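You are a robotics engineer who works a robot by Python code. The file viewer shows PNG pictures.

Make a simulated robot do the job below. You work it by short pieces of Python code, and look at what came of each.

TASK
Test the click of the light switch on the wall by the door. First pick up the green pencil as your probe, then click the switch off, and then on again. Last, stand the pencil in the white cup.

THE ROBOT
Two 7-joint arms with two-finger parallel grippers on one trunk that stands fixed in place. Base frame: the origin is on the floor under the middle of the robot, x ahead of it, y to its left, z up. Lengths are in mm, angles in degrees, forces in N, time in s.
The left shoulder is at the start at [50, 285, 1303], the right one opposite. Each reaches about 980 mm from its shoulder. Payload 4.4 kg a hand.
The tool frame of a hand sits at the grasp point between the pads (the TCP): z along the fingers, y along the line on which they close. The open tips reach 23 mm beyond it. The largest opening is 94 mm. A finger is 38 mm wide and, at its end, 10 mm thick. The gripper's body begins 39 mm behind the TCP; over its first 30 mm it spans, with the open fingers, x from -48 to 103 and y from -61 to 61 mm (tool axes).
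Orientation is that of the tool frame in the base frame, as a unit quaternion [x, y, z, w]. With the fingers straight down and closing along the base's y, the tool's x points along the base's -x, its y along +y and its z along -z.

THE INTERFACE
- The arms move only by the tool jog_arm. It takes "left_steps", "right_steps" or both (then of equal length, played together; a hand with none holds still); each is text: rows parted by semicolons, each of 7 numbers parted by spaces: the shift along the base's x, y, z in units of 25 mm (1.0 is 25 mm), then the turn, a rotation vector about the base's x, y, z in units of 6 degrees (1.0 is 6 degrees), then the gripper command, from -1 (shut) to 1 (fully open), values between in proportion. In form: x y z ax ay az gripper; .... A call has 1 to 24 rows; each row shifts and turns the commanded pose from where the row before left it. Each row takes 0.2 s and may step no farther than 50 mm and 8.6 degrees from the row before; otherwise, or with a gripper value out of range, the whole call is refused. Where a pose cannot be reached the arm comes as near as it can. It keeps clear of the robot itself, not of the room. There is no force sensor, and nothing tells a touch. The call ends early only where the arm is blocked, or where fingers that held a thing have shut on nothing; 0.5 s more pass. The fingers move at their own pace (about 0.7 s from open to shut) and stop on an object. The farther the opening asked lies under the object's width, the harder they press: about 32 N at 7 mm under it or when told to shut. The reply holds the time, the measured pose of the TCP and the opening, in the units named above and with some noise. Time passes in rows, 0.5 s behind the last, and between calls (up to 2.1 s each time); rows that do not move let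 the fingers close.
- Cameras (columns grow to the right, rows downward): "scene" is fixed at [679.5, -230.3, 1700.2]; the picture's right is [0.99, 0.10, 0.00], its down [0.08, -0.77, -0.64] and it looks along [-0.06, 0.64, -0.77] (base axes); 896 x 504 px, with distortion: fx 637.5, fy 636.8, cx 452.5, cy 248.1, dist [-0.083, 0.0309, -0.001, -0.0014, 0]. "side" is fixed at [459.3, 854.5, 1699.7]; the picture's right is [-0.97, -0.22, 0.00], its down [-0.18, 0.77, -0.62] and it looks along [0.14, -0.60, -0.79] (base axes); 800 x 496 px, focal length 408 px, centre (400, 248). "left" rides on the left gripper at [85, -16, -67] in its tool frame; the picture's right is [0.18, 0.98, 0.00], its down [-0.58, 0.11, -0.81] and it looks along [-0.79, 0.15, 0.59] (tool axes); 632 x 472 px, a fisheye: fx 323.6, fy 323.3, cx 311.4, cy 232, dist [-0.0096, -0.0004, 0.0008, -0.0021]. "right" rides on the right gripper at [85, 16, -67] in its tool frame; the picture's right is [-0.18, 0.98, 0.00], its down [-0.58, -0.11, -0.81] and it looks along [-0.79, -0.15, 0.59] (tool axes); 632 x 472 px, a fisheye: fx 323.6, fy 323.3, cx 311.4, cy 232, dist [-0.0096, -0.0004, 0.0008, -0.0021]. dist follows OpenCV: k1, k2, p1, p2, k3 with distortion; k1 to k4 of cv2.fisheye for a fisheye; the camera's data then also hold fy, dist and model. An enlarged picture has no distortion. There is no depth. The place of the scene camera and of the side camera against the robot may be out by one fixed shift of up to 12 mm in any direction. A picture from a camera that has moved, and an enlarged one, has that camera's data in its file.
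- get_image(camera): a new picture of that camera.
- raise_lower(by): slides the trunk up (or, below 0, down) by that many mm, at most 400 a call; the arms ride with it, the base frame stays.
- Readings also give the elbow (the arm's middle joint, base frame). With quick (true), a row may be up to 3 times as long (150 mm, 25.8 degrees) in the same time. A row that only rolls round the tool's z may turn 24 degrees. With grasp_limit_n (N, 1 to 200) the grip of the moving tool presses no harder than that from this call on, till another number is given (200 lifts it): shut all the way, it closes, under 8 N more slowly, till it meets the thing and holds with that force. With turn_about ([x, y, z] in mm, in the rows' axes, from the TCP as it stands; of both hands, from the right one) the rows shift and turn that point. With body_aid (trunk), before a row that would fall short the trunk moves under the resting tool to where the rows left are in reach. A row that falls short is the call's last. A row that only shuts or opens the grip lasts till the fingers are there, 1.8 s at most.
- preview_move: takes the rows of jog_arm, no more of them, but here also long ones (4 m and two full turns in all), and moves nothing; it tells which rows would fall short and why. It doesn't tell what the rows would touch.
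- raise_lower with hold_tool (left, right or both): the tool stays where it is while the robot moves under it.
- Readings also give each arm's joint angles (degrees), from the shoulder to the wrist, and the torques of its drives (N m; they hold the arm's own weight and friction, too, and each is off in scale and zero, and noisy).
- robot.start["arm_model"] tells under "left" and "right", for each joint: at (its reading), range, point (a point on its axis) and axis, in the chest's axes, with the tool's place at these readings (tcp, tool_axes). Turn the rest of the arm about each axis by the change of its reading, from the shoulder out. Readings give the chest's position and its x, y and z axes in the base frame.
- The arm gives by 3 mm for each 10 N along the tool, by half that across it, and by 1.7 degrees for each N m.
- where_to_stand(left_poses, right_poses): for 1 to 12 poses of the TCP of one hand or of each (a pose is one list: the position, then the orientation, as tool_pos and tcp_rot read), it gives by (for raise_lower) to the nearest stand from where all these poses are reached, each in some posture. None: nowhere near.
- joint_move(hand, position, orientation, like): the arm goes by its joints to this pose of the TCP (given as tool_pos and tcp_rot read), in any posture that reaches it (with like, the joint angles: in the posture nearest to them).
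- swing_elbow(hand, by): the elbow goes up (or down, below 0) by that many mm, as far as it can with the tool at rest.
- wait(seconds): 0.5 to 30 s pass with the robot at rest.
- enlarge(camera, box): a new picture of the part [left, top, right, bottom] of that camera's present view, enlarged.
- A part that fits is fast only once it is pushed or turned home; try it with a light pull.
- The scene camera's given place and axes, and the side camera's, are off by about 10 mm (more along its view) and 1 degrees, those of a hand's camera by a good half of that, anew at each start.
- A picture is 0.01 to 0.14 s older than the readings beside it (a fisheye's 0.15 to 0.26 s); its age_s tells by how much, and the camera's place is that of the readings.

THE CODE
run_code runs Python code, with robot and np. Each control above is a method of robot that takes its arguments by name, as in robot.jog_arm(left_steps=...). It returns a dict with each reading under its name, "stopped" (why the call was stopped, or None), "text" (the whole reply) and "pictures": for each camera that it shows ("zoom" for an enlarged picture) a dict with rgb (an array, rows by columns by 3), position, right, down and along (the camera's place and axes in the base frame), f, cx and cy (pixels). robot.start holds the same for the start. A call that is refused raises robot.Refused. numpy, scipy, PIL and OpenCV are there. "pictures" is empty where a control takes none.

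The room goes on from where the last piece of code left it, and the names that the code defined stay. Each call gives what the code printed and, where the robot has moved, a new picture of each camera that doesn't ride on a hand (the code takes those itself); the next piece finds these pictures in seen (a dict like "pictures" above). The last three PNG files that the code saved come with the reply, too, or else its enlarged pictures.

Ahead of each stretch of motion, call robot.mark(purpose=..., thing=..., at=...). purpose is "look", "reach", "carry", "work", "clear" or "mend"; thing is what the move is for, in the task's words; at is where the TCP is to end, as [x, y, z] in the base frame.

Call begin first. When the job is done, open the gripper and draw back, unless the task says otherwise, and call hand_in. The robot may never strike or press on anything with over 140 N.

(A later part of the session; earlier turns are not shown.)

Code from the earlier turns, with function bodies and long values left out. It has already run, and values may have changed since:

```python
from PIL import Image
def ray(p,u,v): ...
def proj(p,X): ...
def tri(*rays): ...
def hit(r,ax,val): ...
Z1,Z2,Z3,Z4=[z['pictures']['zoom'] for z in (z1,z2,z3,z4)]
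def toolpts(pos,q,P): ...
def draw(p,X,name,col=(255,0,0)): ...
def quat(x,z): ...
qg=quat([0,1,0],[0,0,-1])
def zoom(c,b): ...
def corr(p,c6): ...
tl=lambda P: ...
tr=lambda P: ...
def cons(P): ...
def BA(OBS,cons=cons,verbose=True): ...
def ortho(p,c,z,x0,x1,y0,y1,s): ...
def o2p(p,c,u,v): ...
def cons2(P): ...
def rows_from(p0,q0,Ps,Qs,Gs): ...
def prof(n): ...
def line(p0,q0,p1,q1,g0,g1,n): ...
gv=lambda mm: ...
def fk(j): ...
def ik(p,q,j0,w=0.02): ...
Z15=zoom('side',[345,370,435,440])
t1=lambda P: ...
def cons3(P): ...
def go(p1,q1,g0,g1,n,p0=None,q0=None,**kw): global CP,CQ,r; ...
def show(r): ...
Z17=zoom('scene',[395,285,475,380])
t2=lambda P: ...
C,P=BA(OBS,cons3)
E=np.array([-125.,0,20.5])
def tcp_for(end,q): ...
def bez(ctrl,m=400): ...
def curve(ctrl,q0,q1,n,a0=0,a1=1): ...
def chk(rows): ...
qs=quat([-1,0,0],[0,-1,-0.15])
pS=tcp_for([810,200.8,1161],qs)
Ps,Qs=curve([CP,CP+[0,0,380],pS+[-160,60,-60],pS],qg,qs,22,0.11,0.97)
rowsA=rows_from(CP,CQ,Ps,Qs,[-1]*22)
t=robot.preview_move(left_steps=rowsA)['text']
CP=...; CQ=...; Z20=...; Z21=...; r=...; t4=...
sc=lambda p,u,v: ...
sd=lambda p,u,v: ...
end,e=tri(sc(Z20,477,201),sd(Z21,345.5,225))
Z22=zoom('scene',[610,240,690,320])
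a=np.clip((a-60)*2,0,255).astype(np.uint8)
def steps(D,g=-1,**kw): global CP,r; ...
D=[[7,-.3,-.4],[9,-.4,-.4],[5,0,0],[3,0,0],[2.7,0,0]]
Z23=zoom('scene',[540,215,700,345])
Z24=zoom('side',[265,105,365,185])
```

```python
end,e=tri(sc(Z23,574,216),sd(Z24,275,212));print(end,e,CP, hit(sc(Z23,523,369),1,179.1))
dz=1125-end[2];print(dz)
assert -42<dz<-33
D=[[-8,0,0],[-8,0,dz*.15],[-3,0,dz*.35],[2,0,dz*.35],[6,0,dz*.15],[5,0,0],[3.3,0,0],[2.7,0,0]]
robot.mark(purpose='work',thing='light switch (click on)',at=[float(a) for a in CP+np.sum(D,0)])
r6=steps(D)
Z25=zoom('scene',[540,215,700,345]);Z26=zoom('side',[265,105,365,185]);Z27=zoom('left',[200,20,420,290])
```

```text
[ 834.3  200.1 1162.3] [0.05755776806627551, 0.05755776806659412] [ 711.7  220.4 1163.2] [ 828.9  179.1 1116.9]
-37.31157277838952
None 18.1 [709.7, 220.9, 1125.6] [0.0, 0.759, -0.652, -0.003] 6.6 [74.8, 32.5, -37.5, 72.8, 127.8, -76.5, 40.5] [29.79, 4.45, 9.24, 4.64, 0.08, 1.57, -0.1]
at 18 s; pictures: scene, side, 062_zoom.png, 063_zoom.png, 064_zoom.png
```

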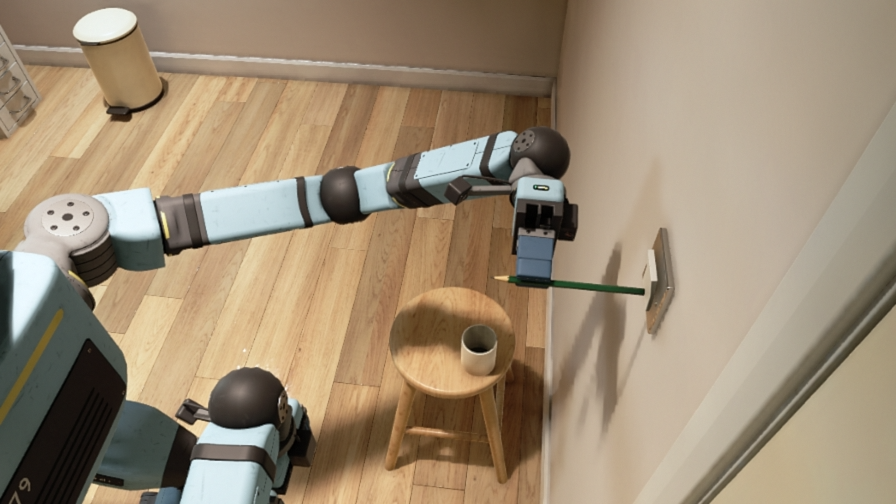

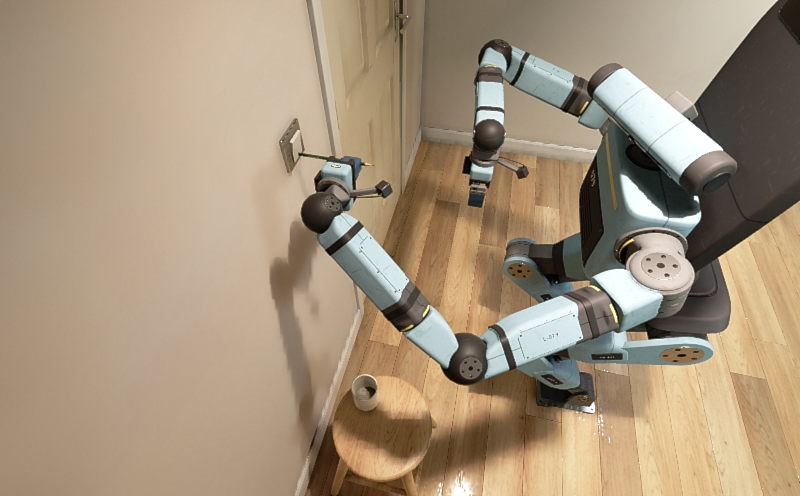

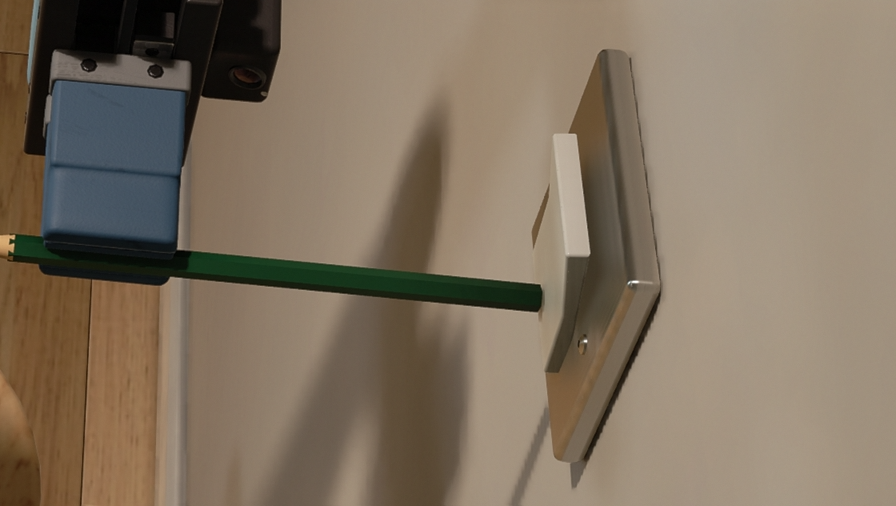

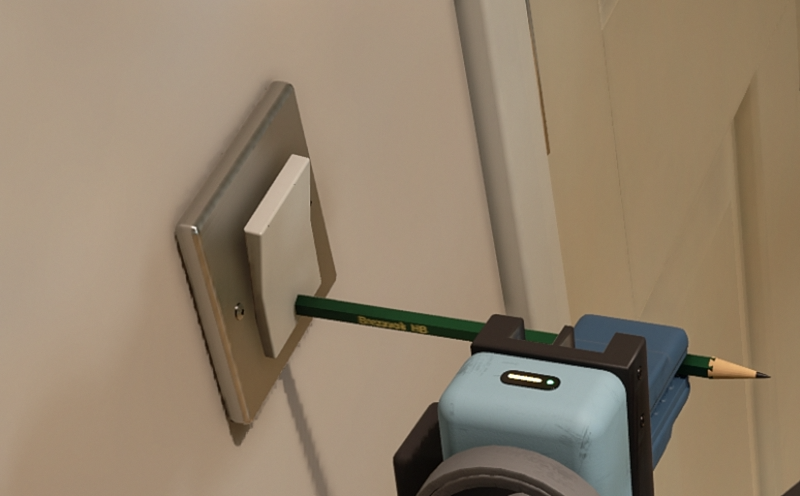

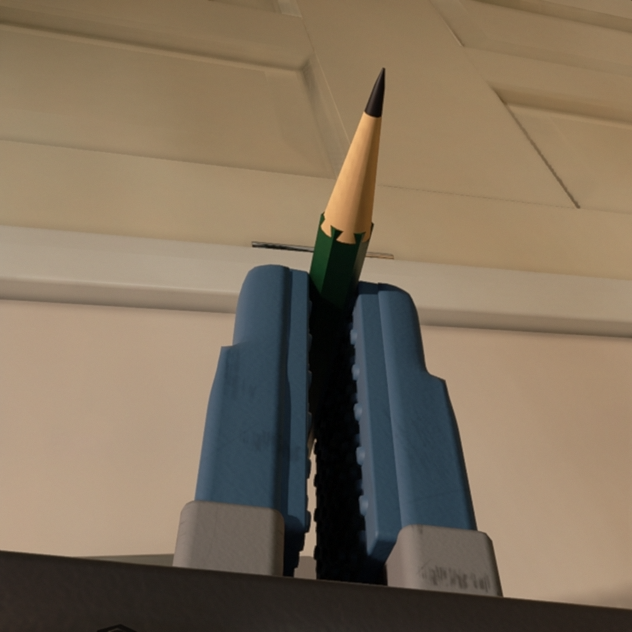

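```python
cc=P['cuprim']
for nm,f,p,uvs in (('inner scene',sc,Z17,[(597,283),(770,298),(682,215),(688,363)]),('outer scene',sc,Z17,[(589,283),(778,298),(682,209),(688,371)]),('inner side',sd,Z15,[(134,125),(307,125),(222,38),(222,210)])):
    X=np.array([hit(f(p,*uv),2,cc[2]) for uv in uvs]);print(nm,np.linalg.norm((X-cc)[:,:2],axis=1))
for nm,rr in (('side',sd(Z15,240,115)),('scene',sc(Z17,678,331))):
    for z in (452,455,458,461): print(nm,z,round(np.linalg.norm((hit(rr,2,z)-cc)[:2]),1))
hd=np.array([1,-1,0])/2**.5;th=np.radians(18)
ax=np.array([0,0,1])*np.cos(th)+hd*np.sin(th);tz=hd*np.cos(th)-np.array([0,0,1])*np.sin(th)
qc=quat(ax,tz);E=np.array([-124.5,0,20.5])
eA=np.r_[cc[:2],570]-3*hd;pA=tcp_for(eA,qc);print(pA)
Ps,Qs=curve([CP,CP+[-130,20,0],pA+[0,0,220],pA],qs,qc,17,0.05,0.93)
rowsB=rows_from(CP,CQ,Ps,Qs,[-1]*17);chk(rowsB)
for p,q in zip(Ps,Qs): print(p,toolpts(p,q,E))
print(robot.preview_move(left_steps=rowsB+'; 0 0 -4.6 0 0 0 -1; -2.5 2.5 3 0 0 0 0')['text'])
```

```text
inner scene [34.6 34.6 35.1 33.8]
outer scene [37.7 37.8 38.  37.3]
inner side [34.9 34.6 35.3 34.1]
side 452 36.3
side 455 35.2
side 458 34.2
side 461 33.1
scene 452 37.0
scene 455 35.2
scene 458 33.4
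scene 461 31.6
[655.  467.8 694.7]
17 rows, max step 39.15315512509815 8.75300264366463
[ 702.1  222.3 1125.5] [ 826.6  202.  1122.5]
[ 684.1  229.  1121.9] [ 808.7  209.2 1118.2]
[ 663.   245.  1109.8] [ 787.6  232.3 1094.9]
[ 646.4  271.  1086. ] [ 768.9  267.3 1056. ]
[ 638.3  297.6 1058.5] [ 756.1  301.9 1013.5]
[ 635.   323.2 1029.1] [745.6 334.5 969.5]
[634.5 347.5 998.4] [735.7 364.6 925. ]
[635.7 370.2 966.5] [725.5 391.8 880.5]
[638.1 391.3 933.6] [714.7 415.8 836.4]
[641.2 410.5 899.7] [703.  436.5 792.8]
[644.6 427.7 864.6] [690.5 453.5 750. ]
[648.  442.4 828.5] [677.3 466.6 708.2]
[651.  454.2 791.3] [663.3 475.2 667.5]
[653.4 462.7 753.2] [648.7 479.  628.1]
[654.5 466.5 724.1] [641.1 479.9 599.3]
[654.9 467.6 704.5] [641.5 481.  579.8]
[655.  467.8 694.7] [641.5 481.2 570. ]
every row is in reach
at 18 s; pictures: scene, side
```

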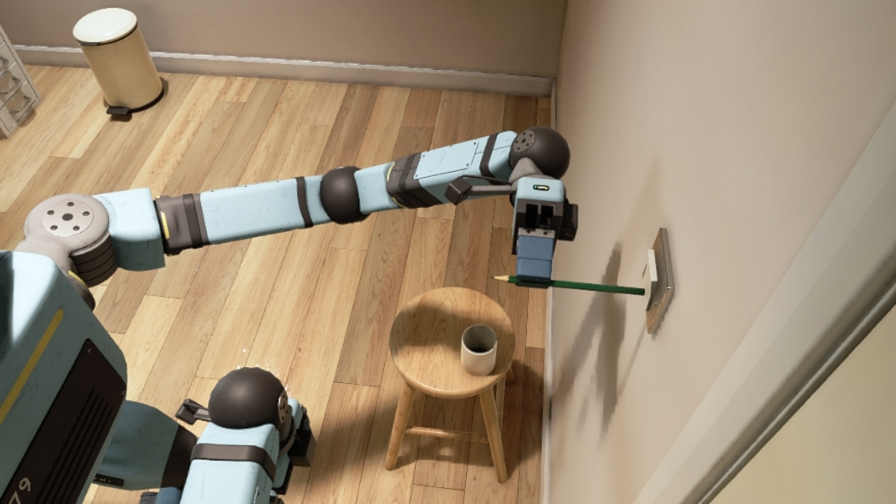

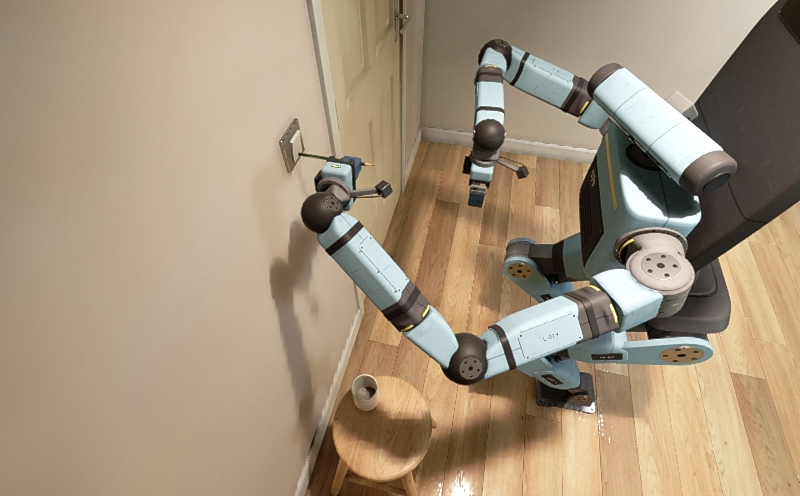

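```python
Ps,Qs=curve([CP,CP+[-130,20,0],pA+[0,0,220],pA],qs,qc,18,0.05,0.94)
rowsB=rows_from(CP,CQ,Ps,Qs,[-1]*18);chk(rowsB)
robot.mark(purpose='carry',thing='green pencil to the white cup',at=[float(a) for a in pA+[0,0,-112]])
r=robot.jog_arm(left_steps=rowsB);CP=pA;CQ=qc;show(r);r7=r;print(r['left_elbow'])
Z28=zoom('scene',[430,265,530,385]);Z29=zoom('side',[325,350,415,430])
t7=lambda P:toolpts(r7['left_tool_pos'],r7['left_tcp_rot'],P);print(t7(E))
draw(corr(Z28,C['scene']),t7([E,E+[175,0,0]]),'a.png');draw(corr(Z29,C['side']),t7([E,E+[175,0,0]]),'b.png')
```

```text
18 rows, max step 36.54438747947488 8.077268949341727
None 22.2 [654.3, 466.4, 693.5] [0.745, -0.312, 0.544, 0.226] 6.6 [29.4, 62.8, -42.9, 85.1, 141.7, -31.0, 96.9] [18.57, 20.23, 12.08, 5.57, 0.34, 0.27, -0.04]
[164.4, 650.4, 831.3]
[641.5 479.8 568.7]
at 22 s; pictures: scene, side, a.png, b.png
```

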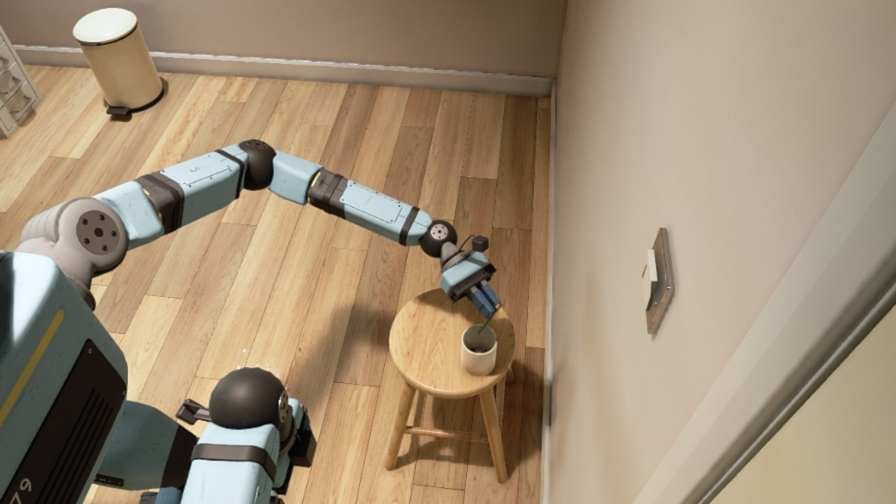

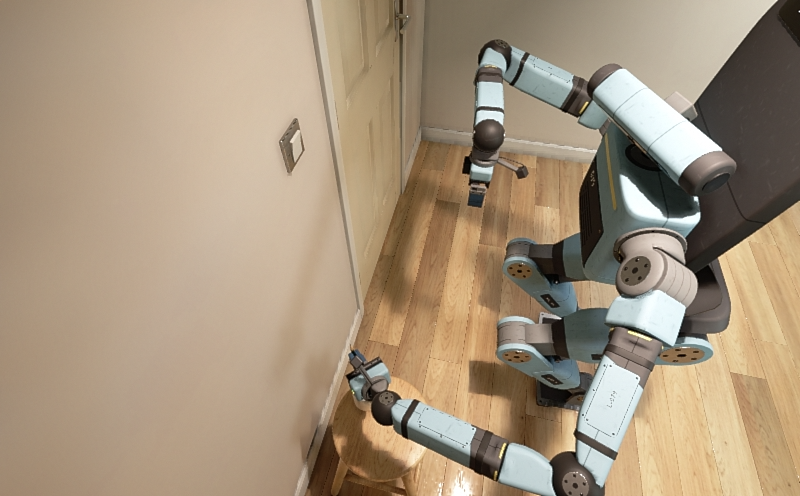

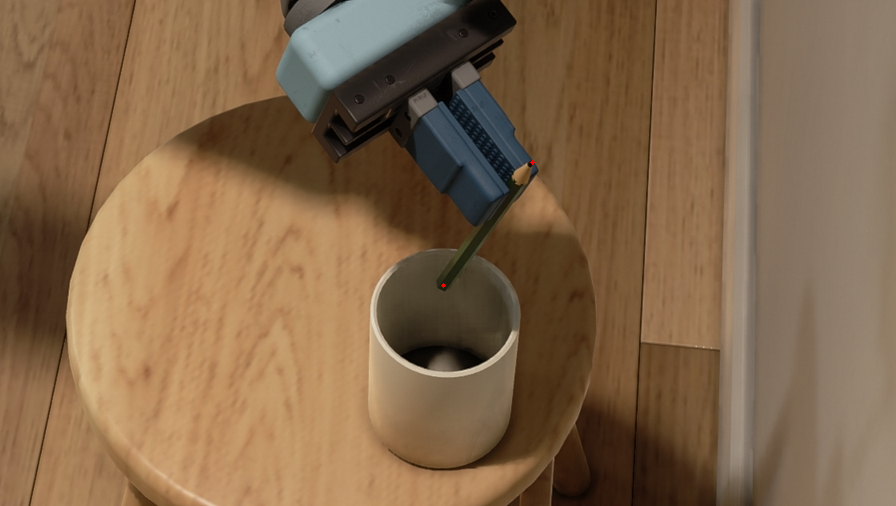

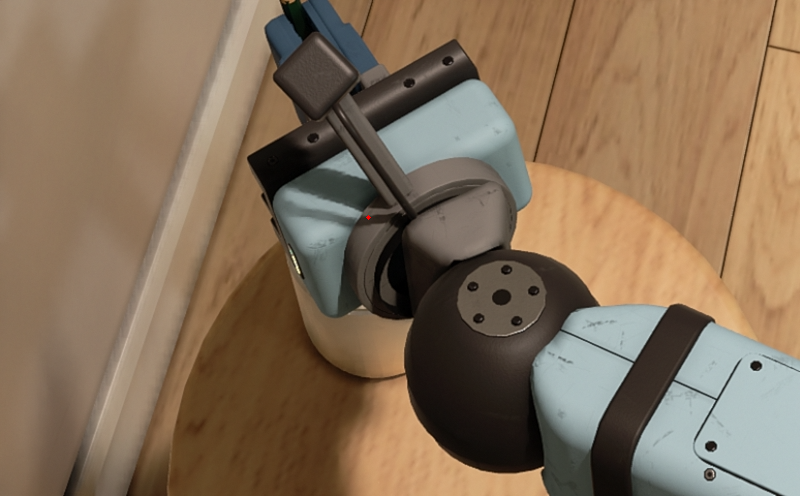

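```python
t6=lambda P:toolpts(r6['left_tool_pos'],r6['left_tcp_rot'],P)
BX=[[-48,y,z] for y in(-17,17) for z in(-39,-69)]
draw(corr(Z25,C['scene']),t6(BX),'a.png');draw(corr(Z26,C['side']),t6(BX),'b.png')
pF=CP+[0,0,-110.5]-1.0*hd
X=toolpts(pF+[0,0,-1],qc,BX);print(X[:,2]-cc[2],np.linalg.norm((X-cc)[:,:2],axis=1))
```

```text
[ 4.9 14.2  4.9 14.2] [40.7 67.7 40.7 67.7]
at 22 s; pictures: a.png, b.png
```

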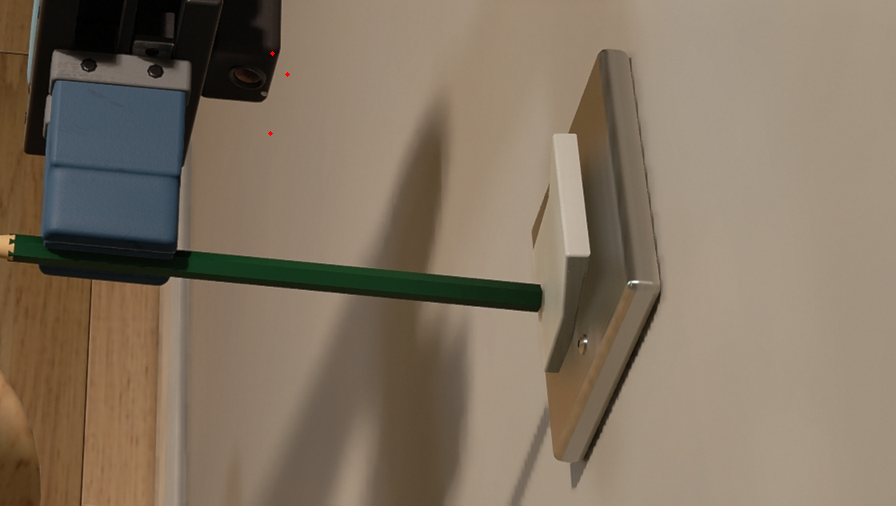

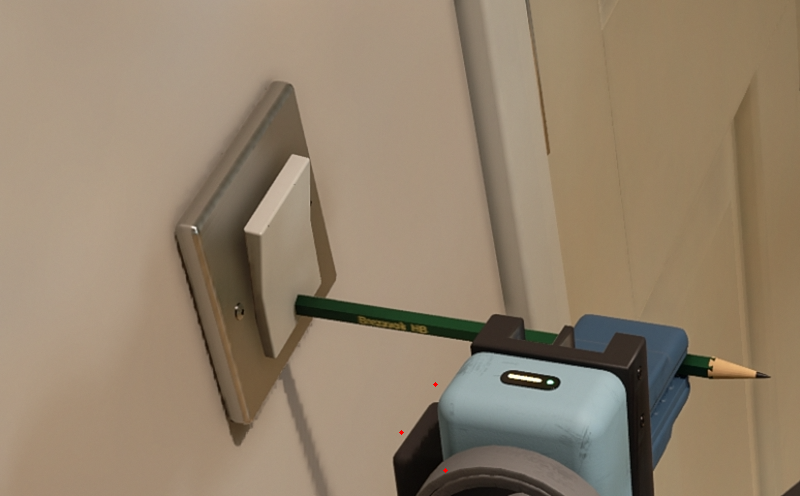

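```python
robot.mark(purpose='carry',thing='green pencil into the white cup',at=[float(a) for a in pF])
w=np.array([15,27,30,22,11,5.5]);r8=steps(np.outer(w/w.sum(),pF-CP))
t8=lambda P:toolpts(r8['left_tool_pos'],r8['left_tcp_rot'],P);print(t8(E))
Z30=zoom('scene',[430,265,530,385]);Z31=zoom('left',[200,20,420,290])
```

```text
None 23.6 [653.4, 467.8, 586.4] [0.746, -0.311, 0.544, 0.225] 6.6 [21.8, 51.7, -35.8, 73.3, 139.9, -36.1, 85.9] [17.42, 19.53, 10.82, 7.06, 0.43, 0.03, -0.03]
[640.5 481.3 461.6]
at 24 s; pictures: scene, side, 073_zoom.png, 074_zoom.png
```

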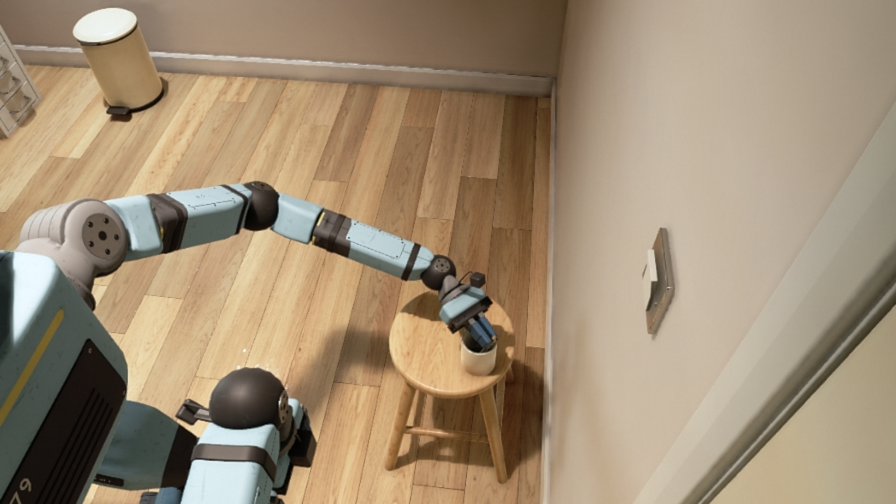

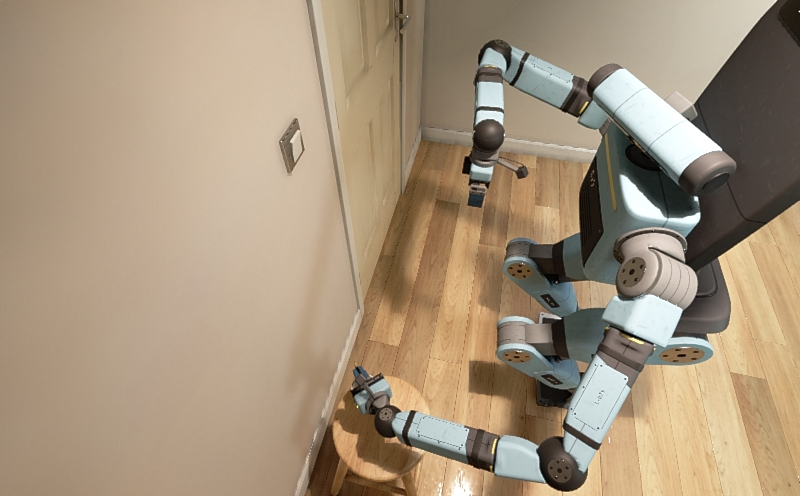

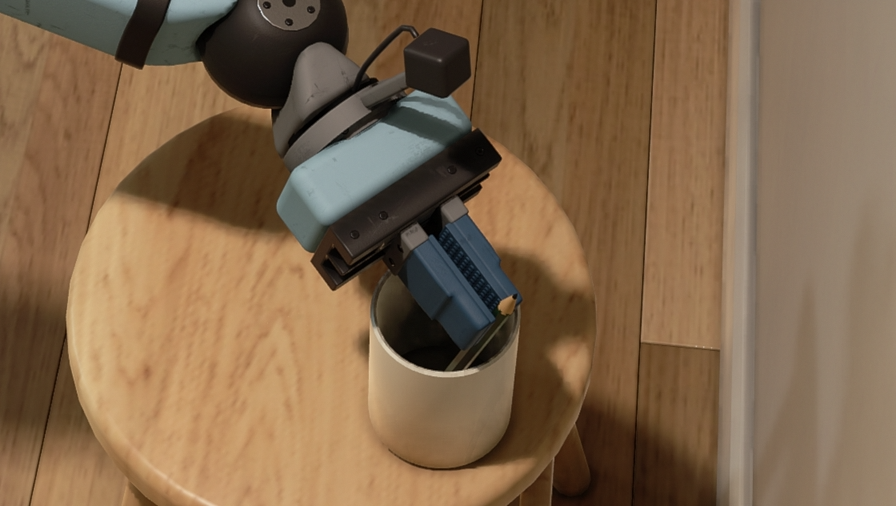

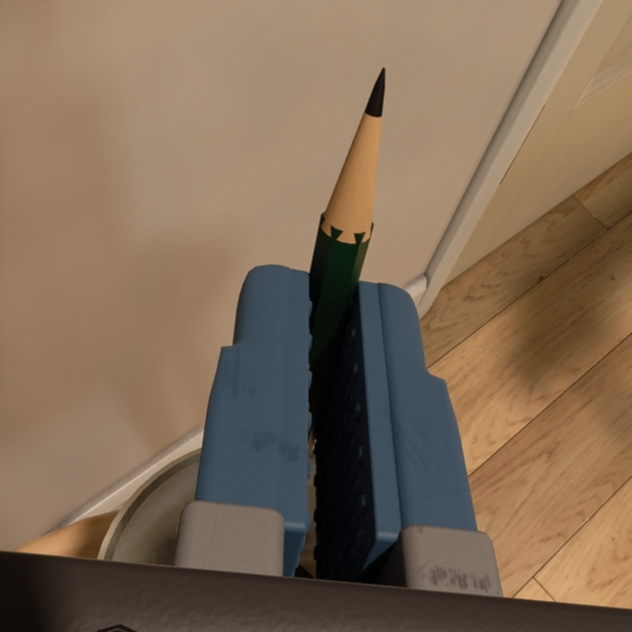

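```python
print(proj(corr(Z30,C['scene']),t8(E+[175,0,0])),proj(corr(Z30,C['scene']),toolpts(CP,CQ,E+[175,0,0])))
back=-tz*110+np.array([0,0,60])
robot.mark(purpose='clear',thing='green pencil in the white cup',at=[float(a) for a in CP+back])
p0=CP+[0,0,-1.5]
Ps,Qs=curve([p0,p0-tz*40,p0+back*.7,p0+back],qc,qc,6)
rows=rows_from(CP,CQ,[p0,p0,p0]+Ps,[qc]*3+Qs,[-1,gv(30),gv(30)]+[gv(a) for a in(34,45,62,80,94,94)])
r=robot.jog_arm(left_steps=rows);CP=Ps[-1];show(r)
Z32=zoom('scene',[430,280,530,390]);Z33=zoom('side',[325,350,415,430]);Z34=zoom('scene',[600,215,720,345])
```

```text
[[517.2 290.5]] [[519.3 292. ]]
None 26.3 [579.7, 541.1, 676.6] [0.747, -0.309, 0.544, 0.225] 93.7 [3.9, 64.4, -16.3, 86.9, 141.2, -39.8, 92.4] [12.33, 24.12, 11.93, 6.19, 0.59, 0.13, -0.05]
at 26 s; pictures: scene, side, 077_zoom.png, 078_zoom.png, 079_zoom.png
```

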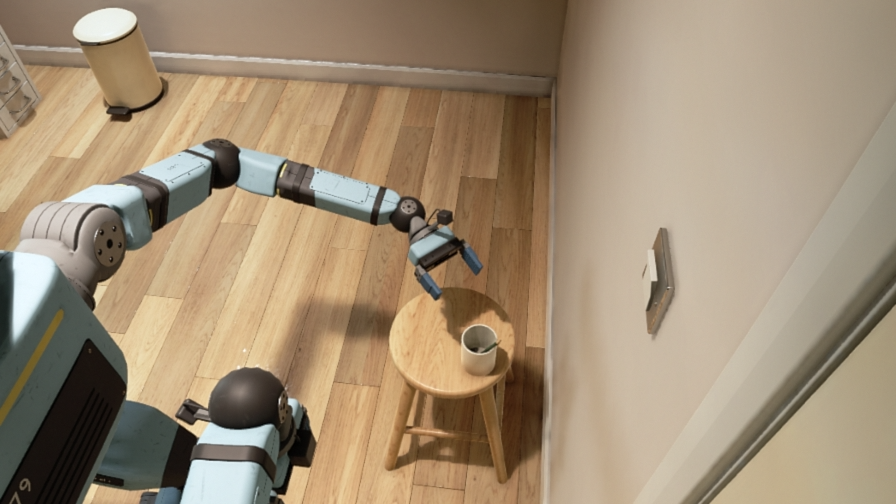

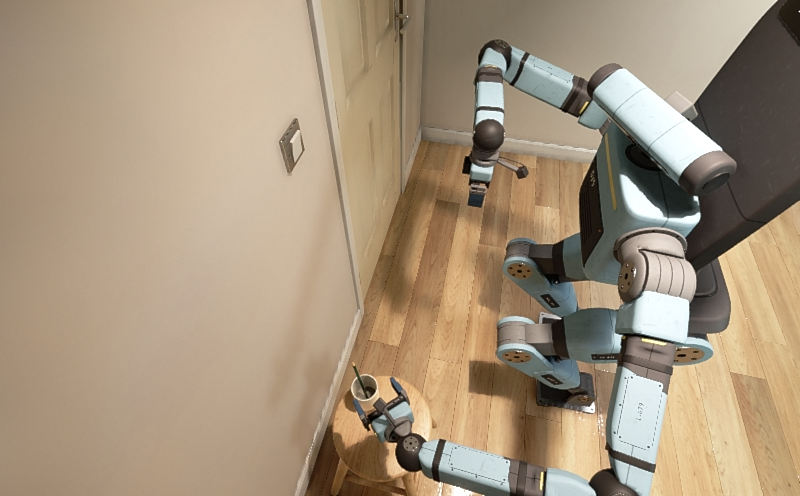

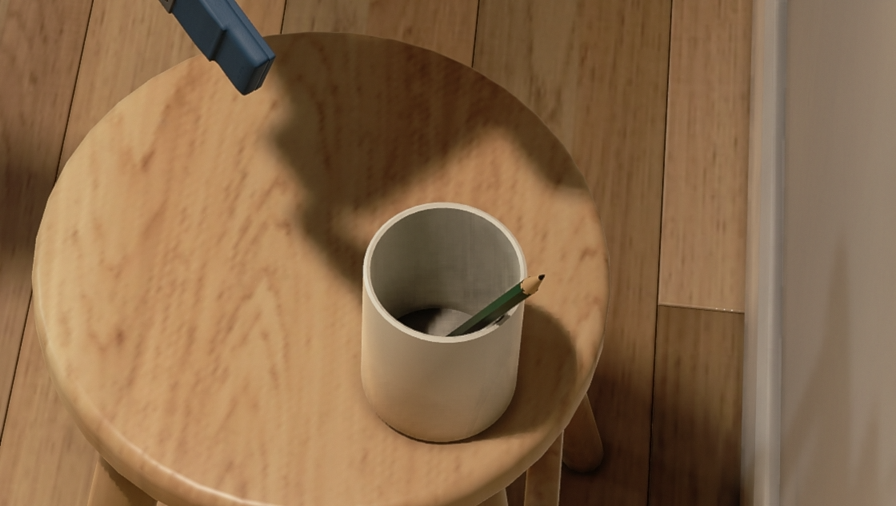

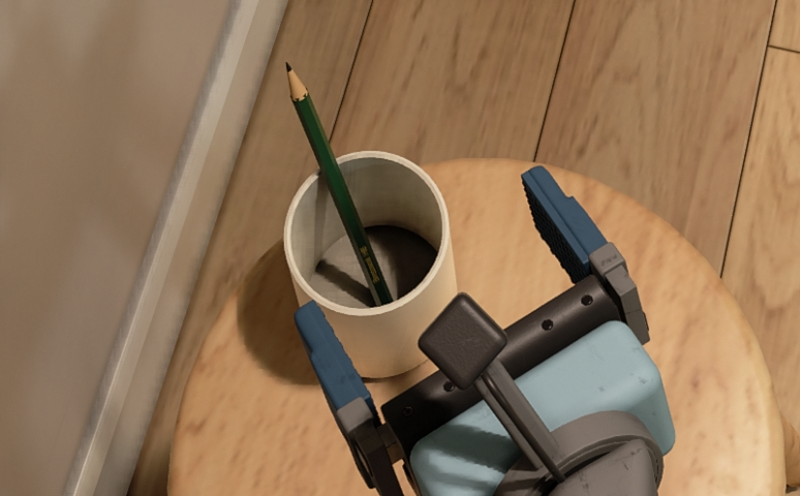

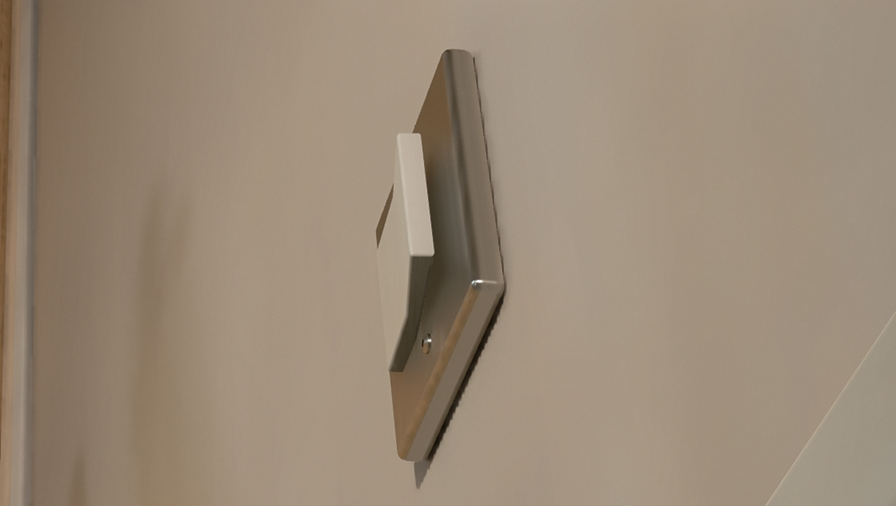

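```python
tip,e=tri(sc(Z32,545,274),sd(Z33,286,62));print(tip,e,'lean',np.degrees(np.arccos((tip[2]-458)/175)))
c2,e=tri(sc(Z32,445,272.5),sd(Z33,367,233.5));print(c2,cc,e)
```

```text
[688.3 437.1 618.3] [0.005625897975294236, 0.005625897975528978] lean 23.63483212156838
[643.8 479.3 544. ] [643.7 479.1 544.7] [0.020549098012931918, 0.02054909801302969]
at 26 s; pictures: none, as the robot has not moved
```

Request:
hand_in()

```text
Handed in.
```

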